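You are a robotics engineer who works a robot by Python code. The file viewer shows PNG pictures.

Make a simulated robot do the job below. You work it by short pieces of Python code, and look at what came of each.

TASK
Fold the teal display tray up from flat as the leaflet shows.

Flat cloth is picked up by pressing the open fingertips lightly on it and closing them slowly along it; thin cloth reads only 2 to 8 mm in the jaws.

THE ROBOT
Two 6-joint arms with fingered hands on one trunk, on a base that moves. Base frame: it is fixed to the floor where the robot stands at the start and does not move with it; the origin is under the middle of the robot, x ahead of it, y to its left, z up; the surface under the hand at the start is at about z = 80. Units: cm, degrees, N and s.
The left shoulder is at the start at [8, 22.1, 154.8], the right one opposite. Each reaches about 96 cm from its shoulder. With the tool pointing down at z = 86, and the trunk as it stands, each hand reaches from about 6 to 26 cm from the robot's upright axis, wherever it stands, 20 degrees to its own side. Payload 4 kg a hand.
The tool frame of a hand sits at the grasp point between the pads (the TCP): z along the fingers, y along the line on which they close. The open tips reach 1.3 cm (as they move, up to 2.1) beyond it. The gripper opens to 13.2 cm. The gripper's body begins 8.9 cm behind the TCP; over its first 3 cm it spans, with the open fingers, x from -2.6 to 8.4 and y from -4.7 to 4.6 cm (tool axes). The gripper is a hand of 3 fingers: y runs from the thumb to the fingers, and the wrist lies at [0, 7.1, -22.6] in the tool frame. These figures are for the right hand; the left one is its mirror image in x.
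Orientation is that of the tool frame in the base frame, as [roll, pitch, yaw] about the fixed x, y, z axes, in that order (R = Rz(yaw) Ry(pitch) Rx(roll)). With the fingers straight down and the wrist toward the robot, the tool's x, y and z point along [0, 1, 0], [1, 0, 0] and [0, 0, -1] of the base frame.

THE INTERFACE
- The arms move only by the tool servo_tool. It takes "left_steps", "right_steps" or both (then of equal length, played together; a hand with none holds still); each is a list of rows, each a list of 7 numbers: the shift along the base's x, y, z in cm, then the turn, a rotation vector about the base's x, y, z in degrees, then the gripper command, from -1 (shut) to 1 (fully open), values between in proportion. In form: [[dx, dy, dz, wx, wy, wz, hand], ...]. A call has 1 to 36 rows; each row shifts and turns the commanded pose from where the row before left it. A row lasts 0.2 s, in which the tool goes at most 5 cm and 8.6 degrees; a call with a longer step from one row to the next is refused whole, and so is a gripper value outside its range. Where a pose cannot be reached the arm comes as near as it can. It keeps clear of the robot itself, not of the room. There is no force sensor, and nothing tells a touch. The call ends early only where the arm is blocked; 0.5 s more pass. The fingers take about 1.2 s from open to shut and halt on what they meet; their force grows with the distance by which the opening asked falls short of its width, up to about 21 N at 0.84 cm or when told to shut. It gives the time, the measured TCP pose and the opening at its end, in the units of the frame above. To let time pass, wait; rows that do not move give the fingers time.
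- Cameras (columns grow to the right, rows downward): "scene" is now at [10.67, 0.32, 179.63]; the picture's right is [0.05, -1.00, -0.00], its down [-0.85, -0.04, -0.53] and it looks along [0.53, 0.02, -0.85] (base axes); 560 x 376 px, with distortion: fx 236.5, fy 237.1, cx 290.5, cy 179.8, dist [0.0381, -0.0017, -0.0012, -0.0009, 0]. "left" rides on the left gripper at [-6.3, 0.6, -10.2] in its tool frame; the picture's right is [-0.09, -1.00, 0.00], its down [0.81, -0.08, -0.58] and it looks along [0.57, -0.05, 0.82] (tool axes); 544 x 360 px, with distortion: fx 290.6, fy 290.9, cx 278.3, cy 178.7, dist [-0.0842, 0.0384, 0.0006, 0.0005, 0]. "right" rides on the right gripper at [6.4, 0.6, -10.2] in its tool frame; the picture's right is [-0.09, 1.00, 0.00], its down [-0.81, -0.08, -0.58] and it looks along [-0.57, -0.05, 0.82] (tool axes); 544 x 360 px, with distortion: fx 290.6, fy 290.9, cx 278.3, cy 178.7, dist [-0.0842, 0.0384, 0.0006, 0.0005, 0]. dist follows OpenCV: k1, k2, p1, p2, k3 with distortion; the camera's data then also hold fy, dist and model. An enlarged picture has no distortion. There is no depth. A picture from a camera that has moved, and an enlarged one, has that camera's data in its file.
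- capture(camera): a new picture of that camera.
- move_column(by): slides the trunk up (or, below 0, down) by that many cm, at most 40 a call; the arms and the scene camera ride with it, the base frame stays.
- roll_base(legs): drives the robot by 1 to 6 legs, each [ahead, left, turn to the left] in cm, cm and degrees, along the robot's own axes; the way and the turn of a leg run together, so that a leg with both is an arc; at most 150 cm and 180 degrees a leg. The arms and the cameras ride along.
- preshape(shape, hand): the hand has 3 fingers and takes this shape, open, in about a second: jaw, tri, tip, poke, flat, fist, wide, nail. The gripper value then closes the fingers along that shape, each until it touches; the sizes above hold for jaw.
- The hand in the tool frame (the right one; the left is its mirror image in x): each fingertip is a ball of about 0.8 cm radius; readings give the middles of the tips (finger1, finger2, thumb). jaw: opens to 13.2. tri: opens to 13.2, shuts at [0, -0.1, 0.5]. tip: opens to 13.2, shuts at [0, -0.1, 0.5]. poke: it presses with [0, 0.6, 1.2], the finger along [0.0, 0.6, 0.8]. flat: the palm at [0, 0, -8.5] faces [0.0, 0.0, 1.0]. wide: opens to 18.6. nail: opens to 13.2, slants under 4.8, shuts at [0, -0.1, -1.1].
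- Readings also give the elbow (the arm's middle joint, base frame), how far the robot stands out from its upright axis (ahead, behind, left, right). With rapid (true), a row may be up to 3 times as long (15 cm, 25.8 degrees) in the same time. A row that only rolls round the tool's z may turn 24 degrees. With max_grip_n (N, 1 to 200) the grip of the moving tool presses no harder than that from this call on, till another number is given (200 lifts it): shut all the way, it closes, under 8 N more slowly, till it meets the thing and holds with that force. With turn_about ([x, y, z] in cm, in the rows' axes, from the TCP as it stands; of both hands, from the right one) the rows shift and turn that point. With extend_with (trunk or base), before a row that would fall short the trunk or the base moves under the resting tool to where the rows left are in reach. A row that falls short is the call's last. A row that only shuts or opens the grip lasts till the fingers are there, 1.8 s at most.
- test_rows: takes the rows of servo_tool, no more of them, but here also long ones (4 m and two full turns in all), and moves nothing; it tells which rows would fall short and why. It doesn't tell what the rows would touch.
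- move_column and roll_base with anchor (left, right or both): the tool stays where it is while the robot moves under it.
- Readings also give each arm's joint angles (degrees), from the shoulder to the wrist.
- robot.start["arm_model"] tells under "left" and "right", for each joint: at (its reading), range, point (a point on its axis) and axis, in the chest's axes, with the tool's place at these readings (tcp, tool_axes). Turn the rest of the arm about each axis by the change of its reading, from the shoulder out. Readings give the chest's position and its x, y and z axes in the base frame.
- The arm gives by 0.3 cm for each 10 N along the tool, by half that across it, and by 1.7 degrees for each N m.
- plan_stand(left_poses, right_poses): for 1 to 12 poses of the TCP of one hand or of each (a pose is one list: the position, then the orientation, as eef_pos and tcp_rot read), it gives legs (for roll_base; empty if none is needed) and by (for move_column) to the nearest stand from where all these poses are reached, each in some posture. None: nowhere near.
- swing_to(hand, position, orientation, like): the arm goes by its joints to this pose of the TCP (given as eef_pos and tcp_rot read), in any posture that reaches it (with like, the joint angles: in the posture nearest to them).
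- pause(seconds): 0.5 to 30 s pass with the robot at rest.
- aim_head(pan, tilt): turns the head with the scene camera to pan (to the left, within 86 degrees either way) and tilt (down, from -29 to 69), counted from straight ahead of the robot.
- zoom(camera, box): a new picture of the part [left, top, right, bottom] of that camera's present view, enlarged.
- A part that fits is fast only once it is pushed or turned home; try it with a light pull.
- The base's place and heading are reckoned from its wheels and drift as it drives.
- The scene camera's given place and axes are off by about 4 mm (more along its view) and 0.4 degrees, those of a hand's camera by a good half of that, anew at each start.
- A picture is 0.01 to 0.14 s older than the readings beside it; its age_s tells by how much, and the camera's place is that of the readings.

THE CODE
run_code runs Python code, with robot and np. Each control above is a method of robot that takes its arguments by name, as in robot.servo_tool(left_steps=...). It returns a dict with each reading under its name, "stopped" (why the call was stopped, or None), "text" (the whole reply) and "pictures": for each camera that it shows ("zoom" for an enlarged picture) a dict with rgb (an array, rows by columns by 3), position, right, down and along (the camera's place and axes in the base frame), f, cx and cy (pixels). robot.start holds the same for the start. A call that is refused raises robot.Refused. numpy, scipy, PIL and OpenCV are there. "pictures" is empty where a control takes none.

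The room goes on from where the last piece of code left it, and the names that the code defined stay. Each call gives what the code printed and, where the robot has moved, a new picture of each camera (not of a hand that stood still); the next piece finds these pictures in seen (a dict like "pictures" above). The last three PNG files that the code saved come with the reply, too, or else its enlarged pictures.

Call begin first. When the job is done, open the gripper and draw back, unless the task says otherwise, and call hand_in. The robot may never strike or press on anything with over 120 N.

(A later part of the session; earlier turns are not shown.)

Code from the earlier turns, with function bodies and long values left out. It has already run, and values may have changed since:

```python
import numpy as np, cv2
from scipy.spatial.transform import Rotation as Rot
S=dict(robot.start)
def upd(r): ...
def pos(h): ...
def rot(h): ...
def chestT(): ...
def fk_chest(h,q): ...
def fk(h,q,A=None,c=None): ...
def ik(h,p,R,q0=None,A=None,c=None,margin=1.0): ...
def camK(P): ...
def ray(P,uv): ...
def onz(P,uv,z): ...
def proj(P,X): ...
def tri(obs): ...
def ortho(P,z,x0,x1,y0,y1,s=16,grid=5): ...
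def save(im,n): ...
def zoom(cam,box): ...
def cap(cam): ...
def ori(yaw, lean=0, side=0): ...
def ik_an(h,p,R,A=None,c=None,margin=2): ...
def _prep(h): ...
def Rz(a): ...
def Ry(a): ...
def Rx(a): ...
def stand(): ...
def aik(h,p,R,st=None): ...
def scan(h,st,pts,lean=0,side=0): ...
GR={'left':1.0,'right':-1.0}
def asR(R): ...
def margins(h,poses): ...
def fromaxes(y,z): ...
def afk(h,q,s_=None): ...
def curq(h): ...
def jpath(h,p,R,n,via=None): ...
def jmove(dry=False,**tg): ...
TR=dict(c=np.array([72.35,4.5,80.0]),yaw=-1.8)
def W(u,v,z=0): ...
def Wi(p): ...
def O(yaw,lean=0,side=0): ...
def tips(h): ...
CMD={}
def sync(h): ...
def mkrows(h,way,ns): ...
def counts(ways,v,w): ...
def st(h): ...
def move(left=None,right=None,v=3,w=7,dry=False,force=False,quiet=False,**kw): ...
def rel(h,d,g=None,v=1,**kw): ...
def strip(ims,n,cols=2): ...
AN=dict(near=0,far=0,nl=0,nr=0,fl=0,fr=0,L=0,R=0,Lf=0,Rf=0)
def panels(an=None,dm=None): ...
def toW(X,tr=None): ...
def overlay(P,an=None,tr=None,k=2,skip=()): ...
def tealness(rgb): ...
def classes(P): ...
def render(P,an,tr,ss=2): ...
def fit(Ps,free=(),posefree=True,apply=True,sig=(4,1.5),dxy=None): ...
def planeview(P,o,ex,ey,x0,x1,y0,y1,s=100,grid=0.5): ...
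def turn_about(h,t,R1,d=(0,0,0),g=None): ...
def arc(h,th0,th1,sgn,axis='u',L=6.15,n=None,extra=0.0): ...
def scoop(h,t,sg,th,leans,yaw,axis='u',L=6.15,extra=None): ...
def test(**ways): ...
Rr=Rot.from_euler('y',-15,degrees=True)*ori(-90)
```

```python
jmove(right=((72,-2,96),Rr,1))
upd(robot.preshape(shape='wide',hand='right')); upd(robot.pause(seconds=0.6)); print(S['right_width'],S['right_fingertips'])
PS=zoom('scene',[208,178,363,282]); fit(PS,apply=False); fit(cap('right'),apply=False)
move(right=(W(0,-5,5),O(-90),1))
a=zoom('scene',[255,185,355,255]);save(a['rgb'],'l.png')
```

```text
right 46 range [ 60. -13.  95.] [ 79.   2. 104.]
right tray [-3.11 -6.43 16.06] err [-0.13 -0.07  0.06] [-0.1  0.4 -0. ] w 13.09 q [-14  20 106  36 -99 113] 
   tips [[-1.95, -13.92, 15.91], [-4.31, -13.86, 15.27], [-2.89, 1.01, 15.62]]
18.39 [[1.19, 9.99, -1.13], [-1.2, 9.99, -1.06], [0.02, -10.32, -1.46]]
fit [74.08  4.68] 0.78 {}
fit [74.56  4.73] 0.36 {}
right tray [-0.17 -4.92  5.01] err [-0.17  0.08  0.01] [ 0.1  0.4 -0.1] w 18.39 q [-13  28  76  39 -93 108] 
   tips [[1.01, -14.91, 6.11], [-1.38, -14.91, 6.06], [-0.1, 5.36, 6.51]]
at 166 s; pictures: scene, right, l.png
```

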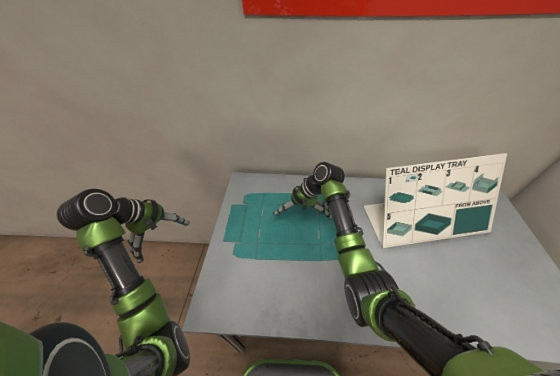

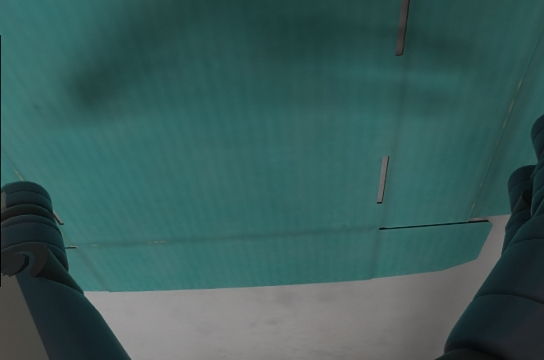

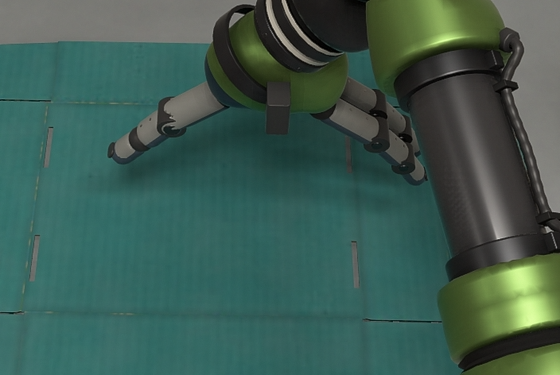

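```python
TR.update(c=np.array([74.55,4.75,80.0]),yaw=0.6)
move(right=(W(0,-5,0.3),O(-90,1.1),1),v=1.5)
for i in range(3): rel('right',[0,0,-0.35],v=0.2); print('   ',S['right_fingertips'])
move(right=(CMD['right'][0]+[-1.5,3,0],None,None),v=0.6)
PS=zoom('scene',[208,178,363,282]); an,tr=fit(PS,apply=False)
```

```text
right tray [-0.22 -4.96  0.27] err [-0.22  0.04 -0.03] [ 0.1  0.3 -0. ] w 18.39 q [-14  27  69  38 -87 104] 
   tips [[0.97, -14.93, 1.57], [-1.42, -14.93, 1.51], [-0.18, 5.35, 1.57]]
right tray [-0.07 -5.15 -0.19] err [-0.07 -0.15 -0.14] [ 0.1  0.2 -0. ] w 18.39 q [-14  27  69  38 -86 104] 
   tips [[1.12, -15.12, 1.11], [-1.27, -15.12, 1.05], [-0.03, 5.15, 1.11]]
    [[1.19, 9.99, -1.13], [-1.2, 9.99, -1.06], [0.04, -10.28, -1.48]]
right tray [-0.18 -4.89 -0.43] err [-0.18  0.11 -0.03] [ 0.2  0.1 -0. ] w 18.39 q [-14  27  68  38 -86 104] 
   tips [[1.01, -14.86, 0.85], [-1.38, -14.86, 0.79], [-0.14, 5.41, 0.89]]
    [[1.19, 9.99, -1.13], [-1.2, 9.99, -1.06], [0.04, -10.28, -1.48]]
right tray [-0.17 -4.95 -0.42] err [-0.17  0.05  0.33] [0.6 0.1 0.1] w 18.6 q [-14  27  68  38 -85 103] 
   tips [[0.99, -15.31, 1.04], [-1.36, -15.33, 1.1], [-0.19, 5.46, 1.06]]
    [[1.14, 10.38, -1.37], [-1.21, 10.39, -1.43], [0.0, -10.4, -1.57]]
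right tray [-1.42 -1.94 -0.39] err [0.05 0.05 0.36] [ 0.6 -0.1 -0.4] w 18.32 q [-17  26  70  38 -84 106] 
   tips [[-0.25, -12.07, 0.86], [-2.72, -11.97, 0.84], [-1.3, 8.29, 0.99]]
fit [73.47  5.9 ] 0.85 {}
at 171 s; pictures: scene, right, 244_zoom.png
```

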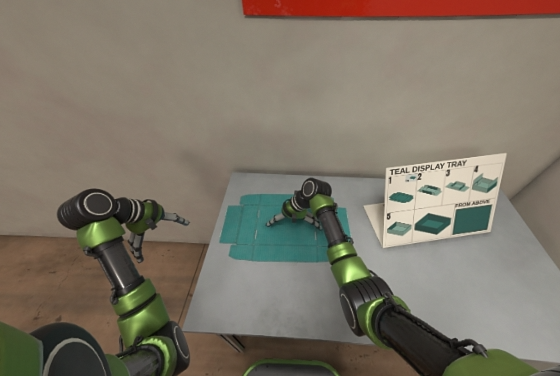

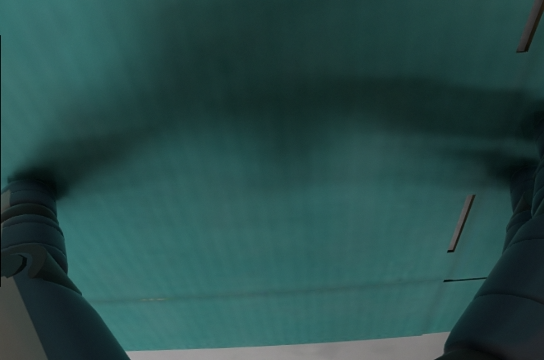

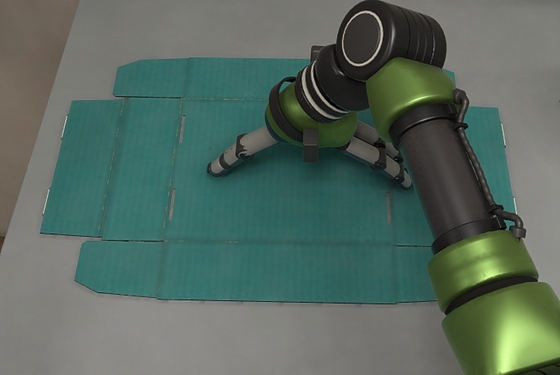

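```python
TR.update(c=np.array([73.95,6.0,80.0]),yaw=0.65)
rel('right',[0,0,2.5],quiet=True)
move(right=[(W(0,-16.2,1.8),O(-90,0.6),1),(W(0,-16.2,0.2),None,None)],v=2,quiet=True)
move(right=(W(0,-16.2,-0.65),None,None),v=0.3)
move(right=(CMD['right'][0]+[0,1.5,0],None,None),v=0.5)
move(right=(CMD['right'][0]+[-2,5,0],None,None),v=0.7)
PS=zoom('scene',[190,185,360,290]); an,tr=fit(PS,apply=False,sig=(10,4,1.5)); save(overlay(PS,an,tr),'o1.png')
```

```text
right tray [ -0.13 -16.2   -0.51] err [-0.13 -0.    0.14] [ 0.4  0.1 -0.2] w 18.51 q [ -3  23  73  40 -94  96] 
   tips [[1.08, -26.34, 0.68], [-1.35, -26.33, 0.73], [-0.11, -5.83, 0.91]]
right tray [ -0.13 -14.8   -0.52] err [-0.14 -0.1   0.13] [ 0.5  0.1 -0.2] w 18.55 q [ -4  24  73  40 -92  97] 
   tips [[1.09, -24.94, 0.66], [-1.34, -24.93, 0.7], [-0.09, -4.48, 0.98]]
right tray [-2.07 -9.9  -0.48] err [-0.14 -0.22  0.17] [ 0.1  0.  -0. ] w 18.51 q [-10  21  77  39 -90 102] 
   tips [[-0.92, -20.11, 0.74], [-3.23, -20.04, 0.77], [-2.09, 0.46, 0.92]]
fit [71.93 10.48] 0.57 {}
at 178 s; pictures: scene, right, o1.png
```

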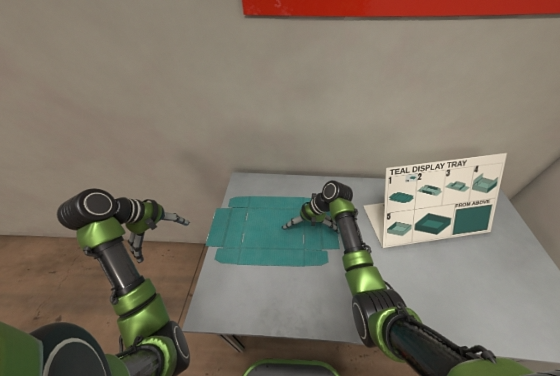

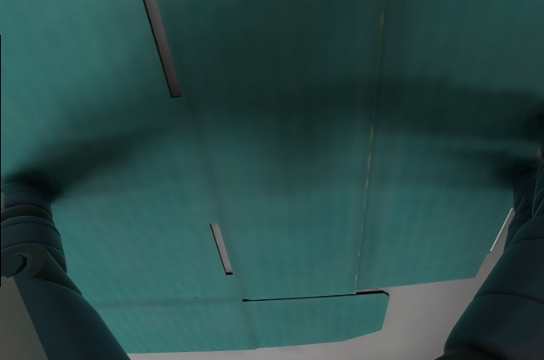

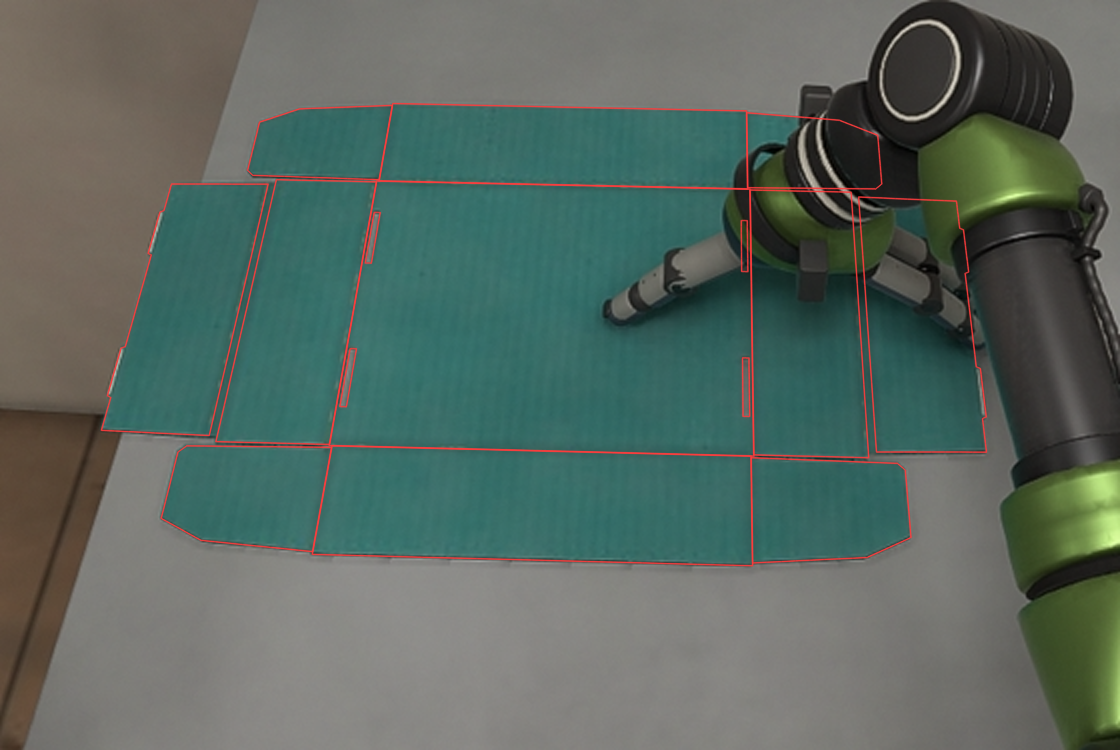

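```python
TR.update(c=np.array([72.3,10.6,80.0]),yaw=0.55)
move(right=(CMD['right'][0]+[-3.2,7.5,0],None,None),v=0.7)
TR['c']+=[-2.6,7.3,0]
PS=zoom('scene',[150,185,340,305]); fit(PS,sig=(10,4,1.5))
move(right=(CMD['right'][0]+[-3.2,25.2-TR['c'][1],0],None,None),v=0.7)
TR['c']+=[-2.6,7.3,0]
PS=zoom('scene',[135,185,325,310]); an,tr=fit(PS,apply=True,sig=(10,4,1.5)); save(overlay(PS,an,tr),'o1.png')
PL=cap('left');an,tr=fit(PL,apply=False); save(overlay(PL,an,tr),'o2.png'); an,tr=fit(cap('right'),apply=False)
```

```text
right tray [-3.64 -6.87 -0.58] err [-0.2  -0.1   0.07] [ 0.1  0.1 -0.1] w 18.6 q [-19  19  79  37 -85 110] 
   tips [[-2.43, -17.12, 0.75], [-4.71, -17.21, 0.78], [-3.7, 3.69, 1.03]]
fit [69.79 15.5 ] -0.41 {}
right tray [-4.21 -2.17 -0.47] err [-0.16 -0.14  0.18] [ 0.2  0.1 -0.1] w 18.33 q [-31  22  76  34 -78 119] 
   tips [[-2.86, -12.18, 0.78], [-5.26, -12.31, 0.79], [-4.41, 8.07, 0.85]]
fit [67.8  21.71] -0.87 {}
fit [68.28 22.26] -0.83 {}
fit [68.37 22.88] 3.74 {}
at 185 s; pictures: scene, right, o1.png, o2.png
```

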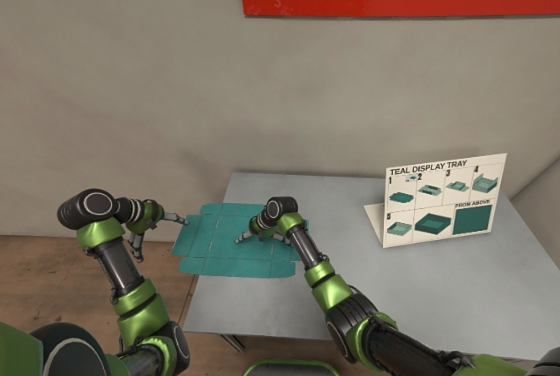

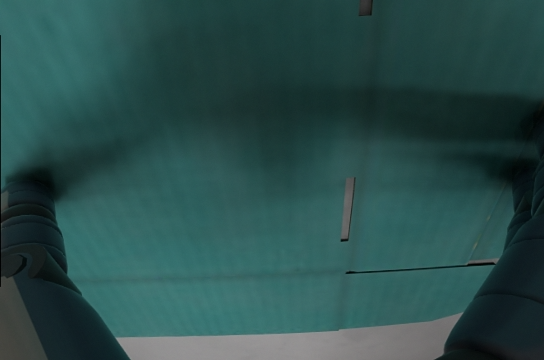

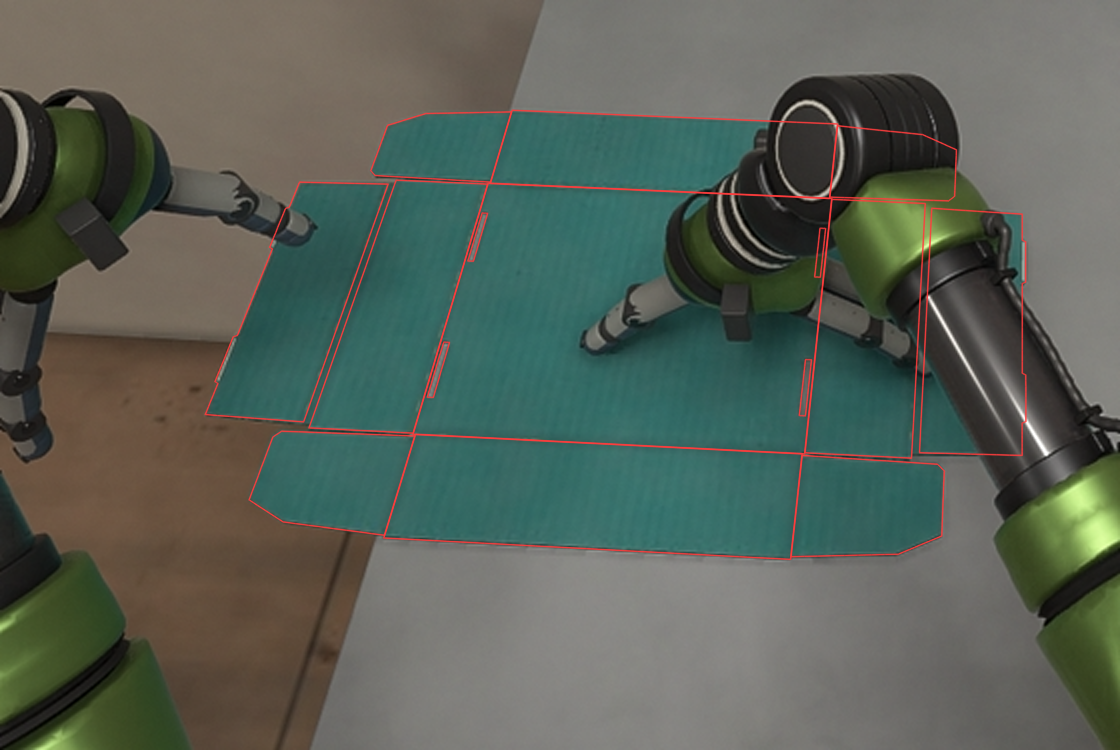

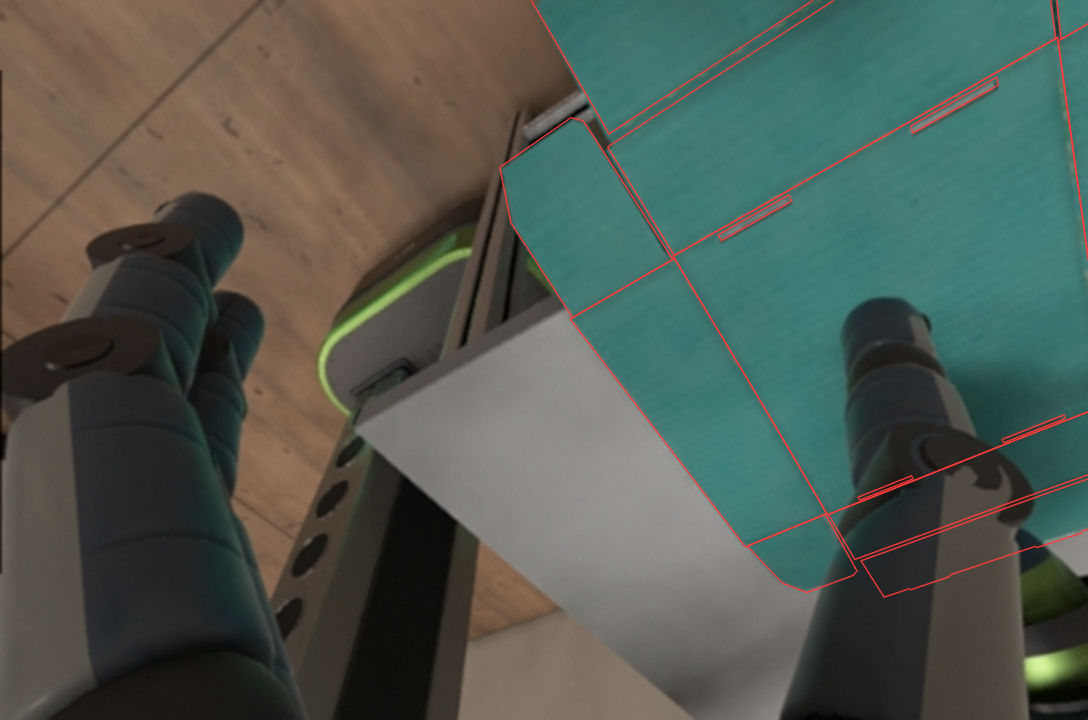

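```python
move(right=(CMD['right'][0]+[-2.5,5.3,0],None,None),v=0.7)
TR['c']+=[-1.6,3.4,0]
PS=zoom('scene',[125,190,315,315]); an,tr=fit(PS,apply=True,sig=(10,4,1.5)); save(overlay(PS,an,tr),'o1.png')
PL=cap('left');an,tr=fit(PL,apply=False); save(ortho(PL,80,35,75,20,45,s=20),'o2.png')
```

```text
right tray [-4.61 -2.95 -0.46] err [-0.09  0.03  0.19] [ 0.1  0.1 -0.1] w 18.59 q [-37  23  74  32 -74 124] 
   tips [[-3.12, -13.22, 0.96], [-5.56, -13.16, 0.8], [-4.89, 7.34, 0.96]]
fit [65.95 25.59] -0.65 {}
fit [66.4  26.04] -0.85 {}
at 187 s; pictures: scene, right, o1.png, o2.png
```

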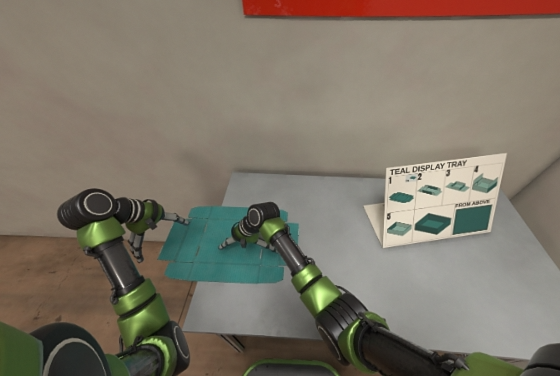

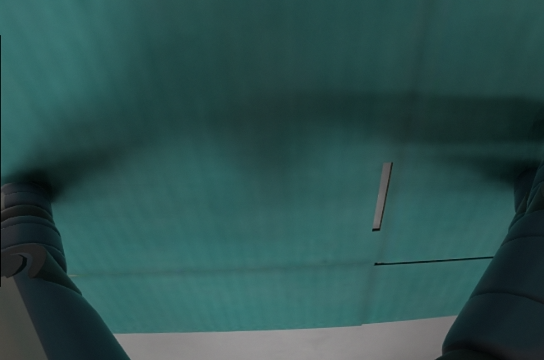

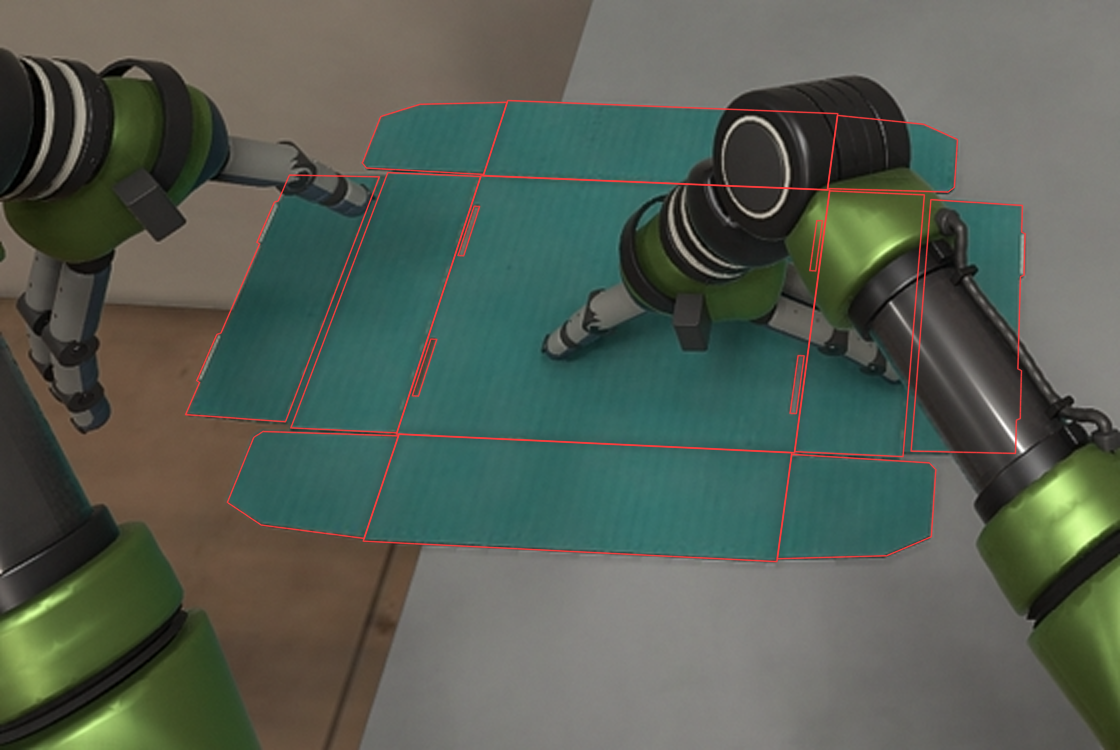

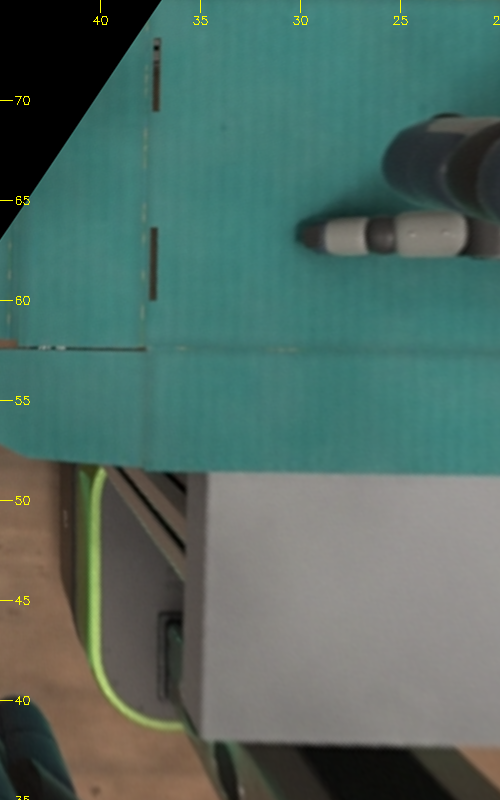

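```python
TR.update(c=np.array([66.4,26.04,80.0]),yaw=-0.8)
move(right=(CMD['right'][0]+[0,0,-0.35],None,None),v=0.2)
upd(robot.preshape(shape='nail',hand='left')); GR['left']=1
FT=np.array([0,3.1,-1.05]); TT=np.array([0,-3.25,-1.18])
def at(t,p,R,g=None): return (np.array(p,float)-R.apply(t),R,g)
Rn=O(175,-30)
way=[at(FT,W(-19,12.5,9),Rn,-0.28),at(FT,W(-17.5,12.2,2),Rn,-0.28)]
t=test(left=way)
if 'every row' in t: move(left=way); print(S['left_elbow'])
```

```text
right tray [-3.07 -7.34 -0.48] err [-0.   -0.06  0.52] [ 0.2 -0.1 -0. ] w 18.6 q [-37  23  73  32 -73 123] 
   tips [[-1.54, -17.47, 0.85], [-4.03, -17.68, 1.02], [-3.34, 2.94, 0.96]]
left hand would fall short: row 7, 8, 9, 10 (row 7: the arm would meet the robot's body; short by 1.1 cm and 5.0 degrees; the last pose is in reach with the trunk moved by -15.0 cm; with extend_with the robot looks for a place from which the rows are in reach)
at 189 s; pictures: scene
```

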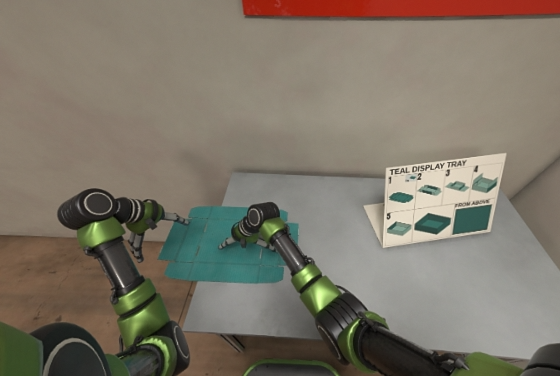

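```python
for yw,ln in[(160,-30),(150,-30),(145,-30)]:
    Rn=O(yw,ln)
    way=[at(FT,W(-17.5,12.5,9),Rn,-0.28),at(FT,W(-17.2,12.0,-1.1),Rn,-0.28),at(FT,W(-13.2,11.6,-1.1),Rn,-0.28)]
    print(yw); move(left=way,dry=True); t=test(left=way)
```

```text
160
left rows 12 margin 7.9 jump 5.8 [ 44. -17. 109.  67. -67. 102.]
every row is in reach
150
left rows 11 margin 7.7 jump 6.2 [ 45. -14. 106.  69. -78.  98.]
every row is in reach
145
left rows 11 margin 7.0 jump 6.2 [ 46. -12. 105.  69. -83.  96.]
every row is in reach
at 189 s; pictures: scene
```

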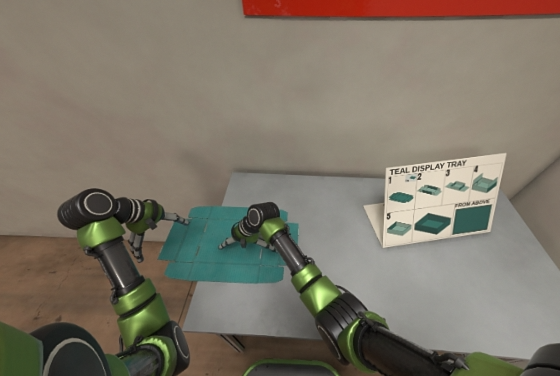

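```python
Rn=O(160,-30)
move(left=[at(FT,W(-17.5,12.5,9),Rn,-0.28),at(FT,W(-17.3,12.4,2.5),Rn,-0.28)])
move(left=at(FT,W(-17.2,12.2,-1.3),Rn,-0.28),v=1)
a=zoom('scene',[140,240,230,300]);save(a['rgb'],'l.png'); print(np.round(tips('left'),2))
```

```text
left tray [-14.34  11.31   3.23] err [-0.06  0.01  0.09] [ 0.2  0.3 -0.2] w 4.56 q [ 52 -21 118  67 -78 103] 
   tips [[-16.93, 13.53, 2.67], [-17.76, 11.31, 2.65], [-12.29, 10.52, 5.72]]
left tray [-14.11  11.14  -0.59] err [0.08 0.04 0.07] [ 0.2  0.3 -0.1] w 4.63 q [ 52 -21 112  68 -75  98] 
   tips [[-16.79, 13.49, -1.21], [-17.6, 11.11, -1.16], [-12.03, 10.37, 1.99]]
[[49.8  39.76 78.79]
 [48.96 37.4  78.84]
 [54.51 36.58 81.99]]
at 193 s; pictures: scene, left, l.png
```

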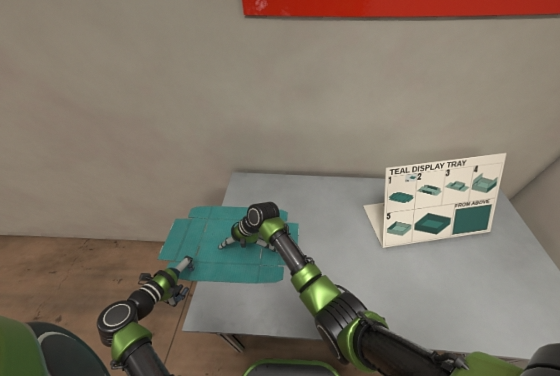

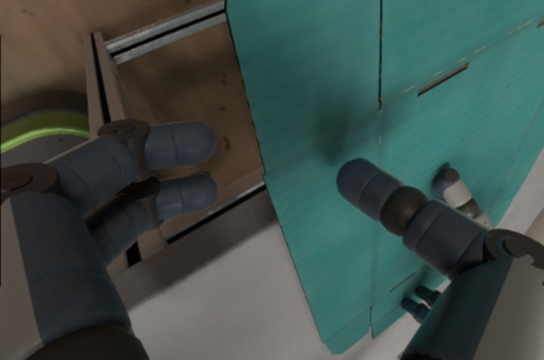

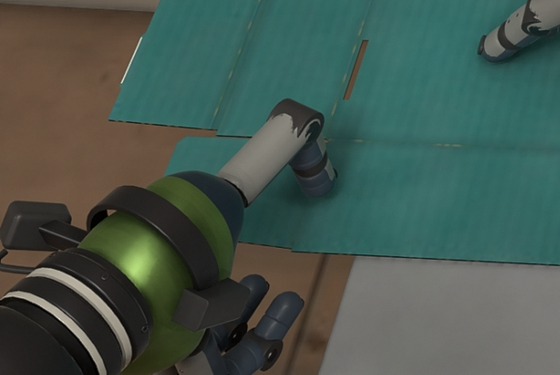

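```python
move(left=at(FT,W(-13.0,11.5,-1.3),Rn),v=0.8)
ims=[cap('left')]
move(left=at(FT,W(-13.0,11.5,0.2),Rn),v=0.4); ims.append(cap('left'))
move(left=at(FT,W(-12.9,11.3,1.5),Rn),v=0.4); ims.append(cap('left')); st('right')
ims.append(zoom('scene',[150,195,320,305])); strip(ims,'s.png')
```

```text
left tray [-9.94 10.55 -0.5 ] err [0.05 0.15 0.16] [ 0.2  0.3 -0.1] w 4.69 q [ 44 -17 110  67 -68 102] 
   tips [[-12.62, 12.9, -1.12], [-13.43, 10.52, -1.07], [-7.86, 9.78, 2.08]]
left tray [-9.91 10.48  0.68] err [ 0.08  0.08 -0.16] [ 0.2  0.2 -0.1] w 4.71 q [ 44 -17 112  66 -68 104] 
   tips [[-12.59, 12.83, 0.05], [-13.46, 10.45, 0.03], [-7.84, 9.71, 3.26]]
left tray [-9.72 10.21  2.1 ] err [ 0.16  0.   -0.04] [ 0.   0.1 -0.3] w 4.76 q [ 44 -18 114  66 -69 106] 
   tips [[-12.44, 12.5, 1.3], [-13.3, 10.23, 1.27], [-7.66, 9.43, 4.69]]
right tray [-3.08 -7.16 -0.54] err [-0.01  0.12  0.46] [0.5 0.  0.2] w 18.58 q [-37  23  73  33 -73 123] 
   tips [[-1.64, -17.35, 0.72], [-4.0, -17.4, 0.84], [-3.33, 3.21, 0.91]]
at 198 s; pictures: scene, left, s.png
```

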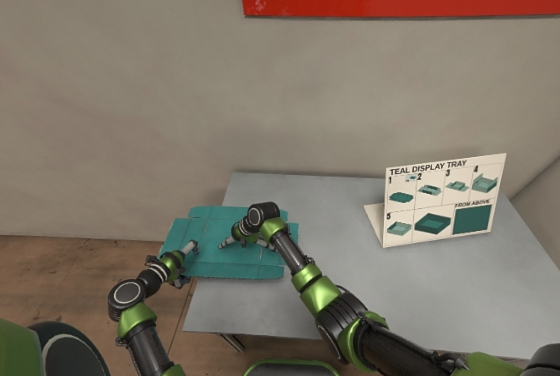

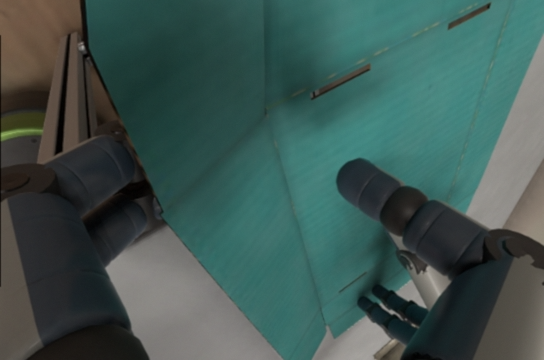

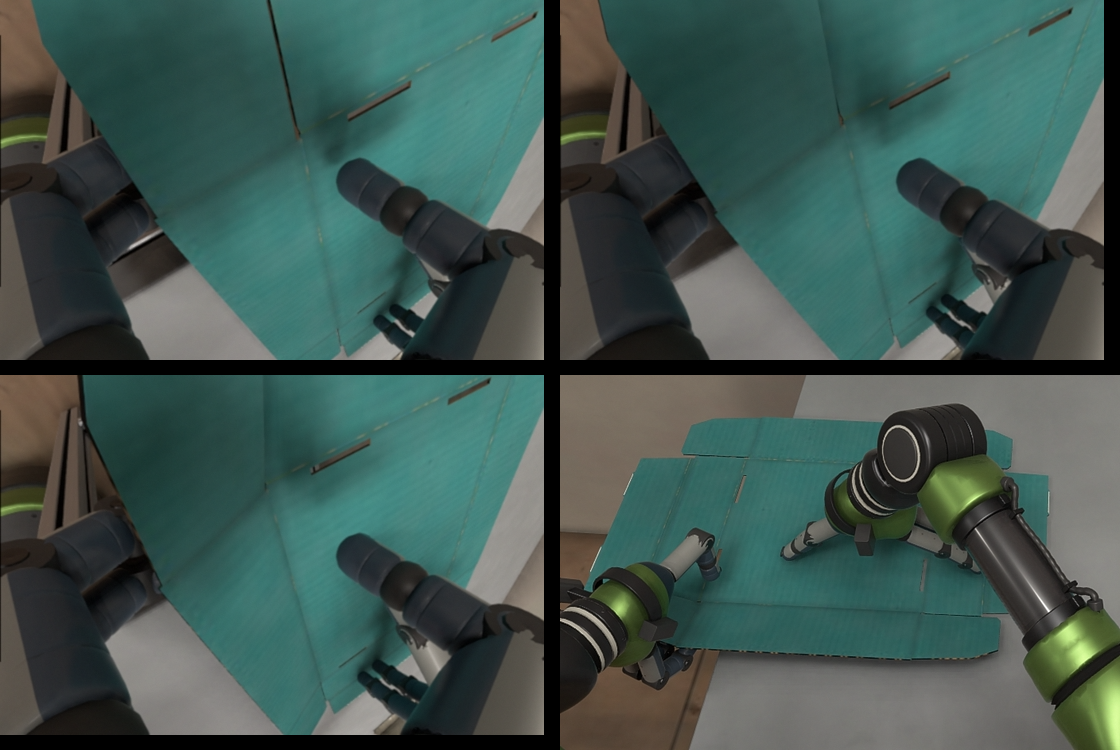

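```python
def wallpt(s,th,v,r=4.4,off=0.97):
    t=np.radians(th); return W(s*(8.87+r*np.cos(t)+off*np.sin(t)),v,0.17+r*np.sin(t)-off*np.cos(t))
F1=np.array([-1.2,3.1,-1.05])   # left hand's outer finger
print(Wi(CMD['left'][0]+CMD['left'][1].apply(F1)))
move(left=[at(F1,wallpt(-1,38,11.5),Rn),at(F1,wallpt(-1,42,9.8),Rn)],v=0.5)
move(left=[at(F1,wallpt(-1,a,9.8),Rn) for a in np.arange(48,103,6)],v=0.6); st('right')
PS=zoom('scene',[125,190,315,315]); AN['near']=100; an,tr=fit(PS,['near'],apply=False); save(overlay(PS,an,tr),'o1.png')
```

```text
[-12.48957583  12.42763114   1.5       ]
left tray [-10.17   7.53   3.03] err [ 0.02 -0.05 -0.  ] [ 0.   0.1 -0.2] w 4.7 q [ 40 -21 118  64 -66 108] 
   tips [[-12.88, 9.86, 2.35], [-13.72, 7.55, 2.33], [-8.1, 6.76, 5.62]]
left tray [-6.4   7.64  5.47] err [-0.1   0.07  0.15] [0.1 0.3 0.1] w 4.65 q [ 35 -16 118  60 -64 116] 
   tips [[-9.11, 9.85, 4.91], [-9.95, 7.64, 4.79], [-4.32, 6.88, 8.05]]
right tray [-2.84 -7.19 -0.48] err [0.23 0.09 0.52] [ 0.3  0.  -0.5] w 18.57 q [-37  24  73  32 -73 124] 
   tips [[-1.44, -17.4, 0.92], [-3.9, -17.41, 0.93], [-2.94, 3.19, 0.94]]
fit [66.21 25.53] -1.23 {'near': 99.5}
at 202 s; pictures: scene, left, o1.png
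```

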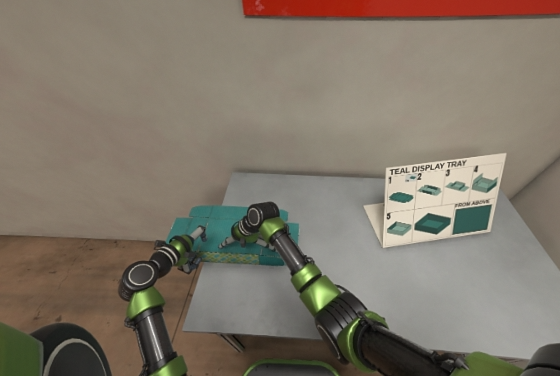

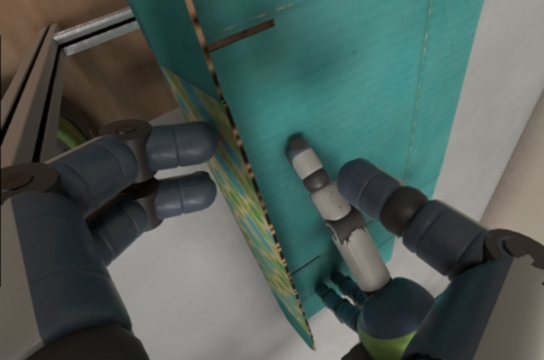

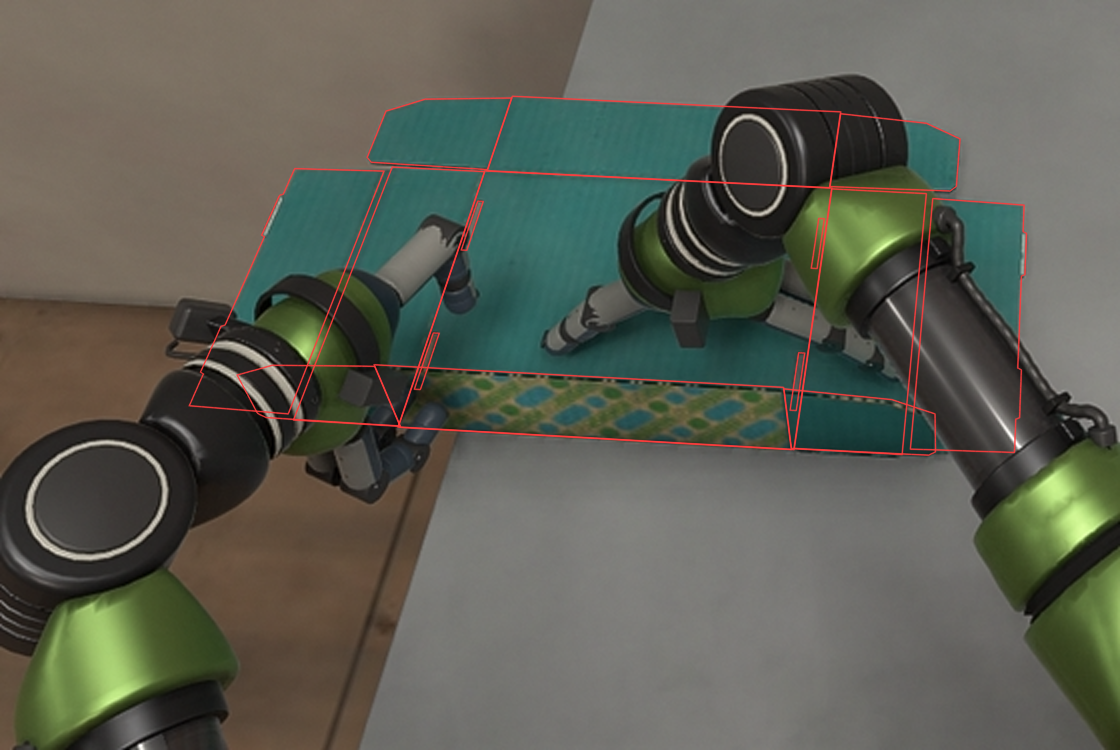

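```python
move(left=[at(F1,wallpt(-1,a,9.8),Rn) for a in [92,82,72,62,52]]+[at(F1,W(-15,9.8,2.2),Rn)],v=0.8)
PS=zoom('scene',[160,215,310,295]); PL=cap('left'); AN['near']=75; an,tr=fit(PS,['near'],apply=False); save(overlay(PS,an,tr),'o1.png')
an,tr=fit(PL,['near'],apply=False); save(overlay(PL,an,tr),'o2.png')
```

```text
left tray [-12.44   7.52   2.73] err [-0.04 -0.06 -0.11] [ 0.1  0.3 -0.2] w 4.66 q [ 43 -24 120  65 -68 106] 
   tips [[-15.14, 9.74, 2.17], [-15.99, 7.53, 2.05], [-10.37, 6.74, 5.31]]
fit [66.06 25.53] -1.17 {'near': 62.9}
fit [65.73 26.21] -0.22 {'near': 63.6}
at 205 s; pictures: scene, left, o1.png, o2.png
```

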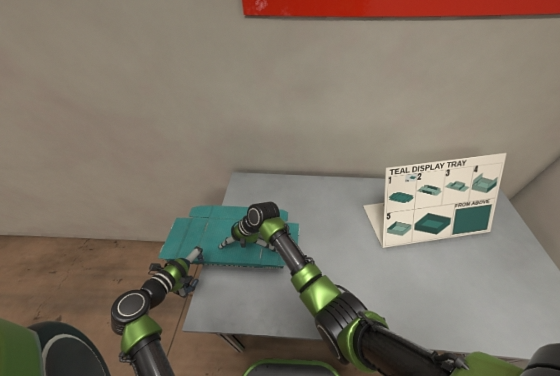

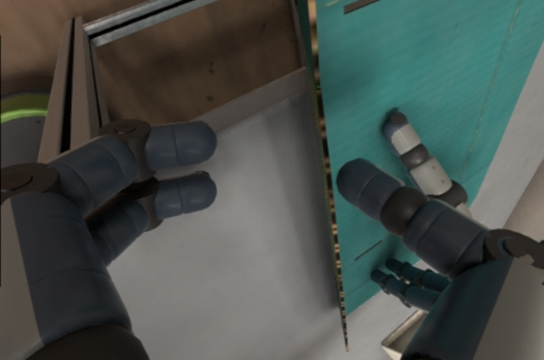

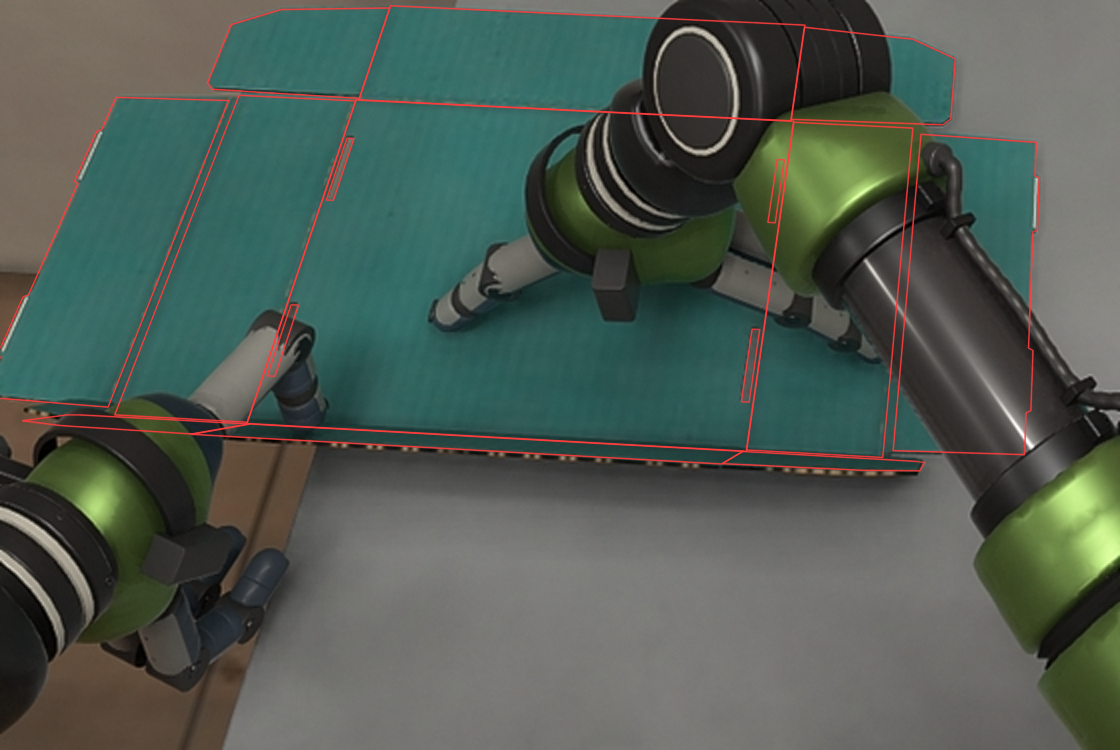

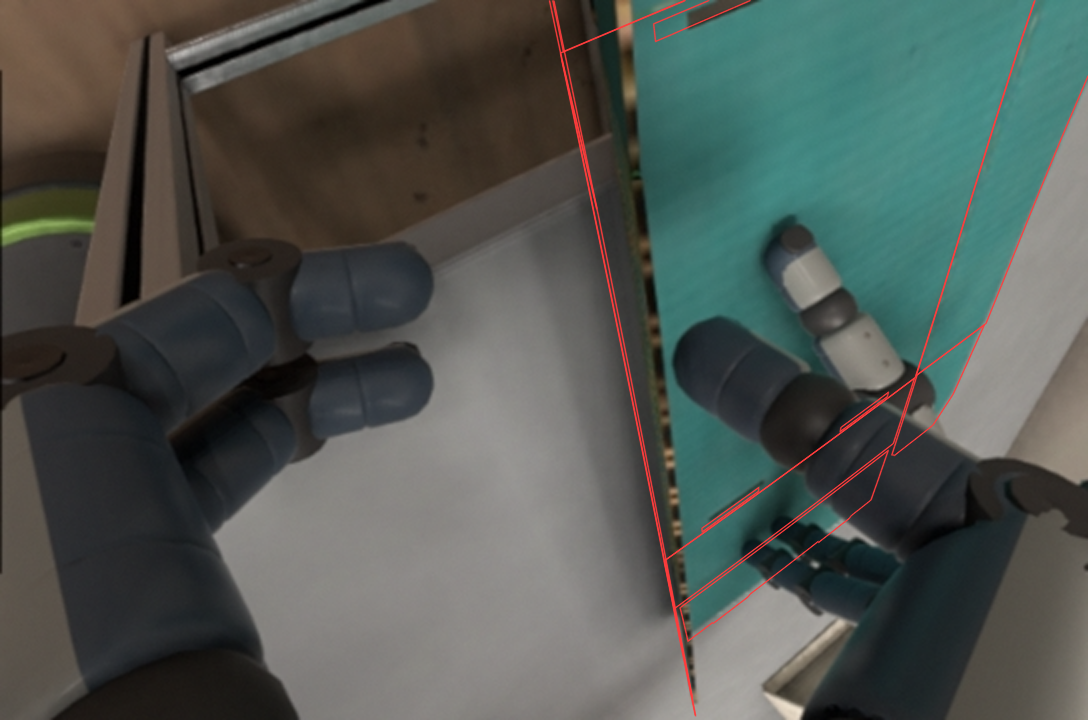

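```python
move(left=at(F1,W(-13,9.8,2.4),Rn),v=0.8)
upd(robot.pause(seconds=2))
PS=zoom('scene',[160,215,310,295]); an,tr=fit(PS,['near'],apply=False); save(overlay(PS,an,tr),'o1.png')
```

```text
left tray [-10.31   7.79   2.99] err [ 0.09  0.21 -0.05] [ 0.   0.3 -0.1] w 4.66 q [ 40 -21 118  64 -66 108] 
   tips [[-13.02, 10.0, 2.43], [-13.86, 7.8, 2.31], [-8.24, 7.02, 5.57]]
fit [66.07 25.55] -1.23 {'near': 63.0}
at 208 s; pictures: scene, left, o1.png
```

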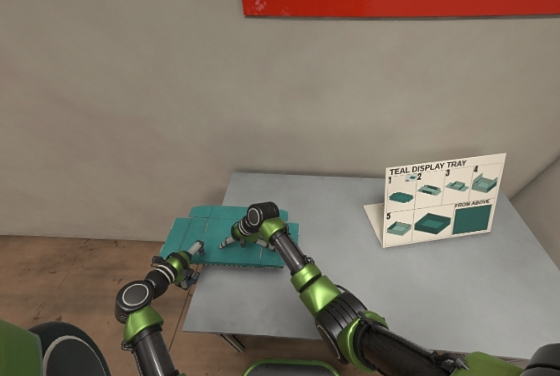

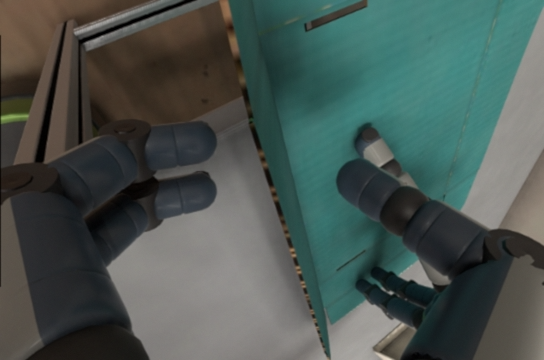

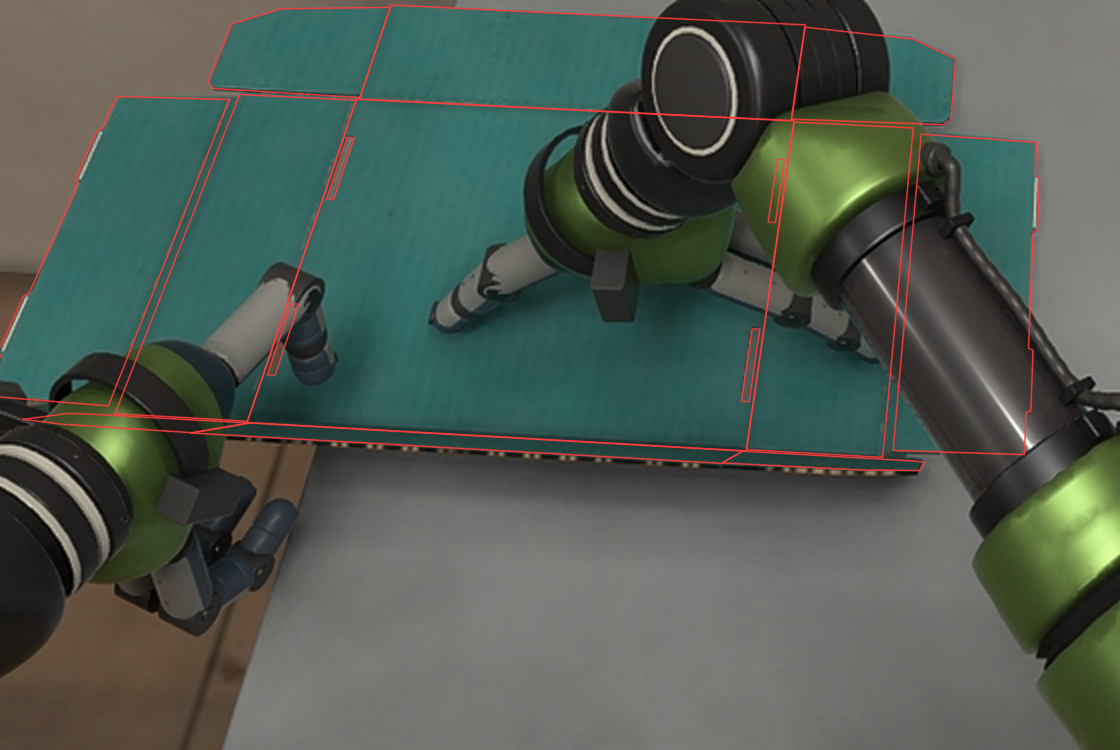

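```python
TR.update(c=np.array([66.5,26.0,80.0]),yaw=-1.2)
move(right=[(CMD['right'][0]+[0,0,1.6],None,None),(W(0,-6,0.6),O(-90,1.0),None),(W(0,-6,-1.0),None,None)],v=0.6)
move(left=[at(F1,wallpt(-1,a,9.8),Rn) for a in np.arange(60,133,6)],v=0.6); st('right')
PS=zoom('scene',[160,215,310,295]); AN['near']=130; an,tr=fit(PS,['near'],apply=False); save(overlay(PS,an,tr),'o1.png'); save(cap('left')['rgb'],'l.png')
move(left=[at(F1,wallpt(-1,a,9.8),Rn) for a in [120,110,100,90,80,72]],v=0.8)
PS=zoom('scene',[160,215,310,295]); AN['near']=88; an,tr=fit(PS,['near'],apply=False); save(overlay(PS,an,tr),'o2.png')
```

```text
right tray [-0.04 -5.91 -0.54] err [-0.03  0.09  0.46] [ 0.2 -0.1  0. ] w 18.58 q [-36  29  64  32 -70 123] 
   tips [[1.19, -16.1, 0.77], [-1.19, -16.17, 0.94], [-0.09, 4.54, 0.93]]
left tray [-4.13  7.47  4.84] err [-0.1  -0.13  0.11] [ 0.1  0.4 -0.1] w 4.63 q [ 32 -13 115  58 -61 118] 
   tips [[-6.79, 9.64, 4.41], [-7.68, 7.45, 4.16], [-2.05, 6.71, 7.42]]
right tray [ 0.12 -5.87 -0.53] err [0.13 0.13 0.47] [ 0.7 -0.1 -0.3] w 18.58 q [-36  29  64  32 -70 123] 
   tips [[1.33, -16.26, 0.87], [-1.17, -16.05, 0.87], [0.16, 4.42, 0.87]]
fit [66.29 25.37] -1.66 {'near': 130.1}
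left tray [-8.53  7.45  4.78] err [ 0.   -0.14  0.08] [ 0.1  0.3 -0.2] w 4.7 q [ 37 -19 120  61 -65 113] 
   tips [[-11.29, 9.64, 4.18], [-12.08, 7.45, 4.1], [-6.45, 6.7, 7.36]]
fit [66.23 25.4 ] -1.67 {'near': 90.0}
at 216 s; pictures: scene, right, left, o1.png, l.png, o2.png
```

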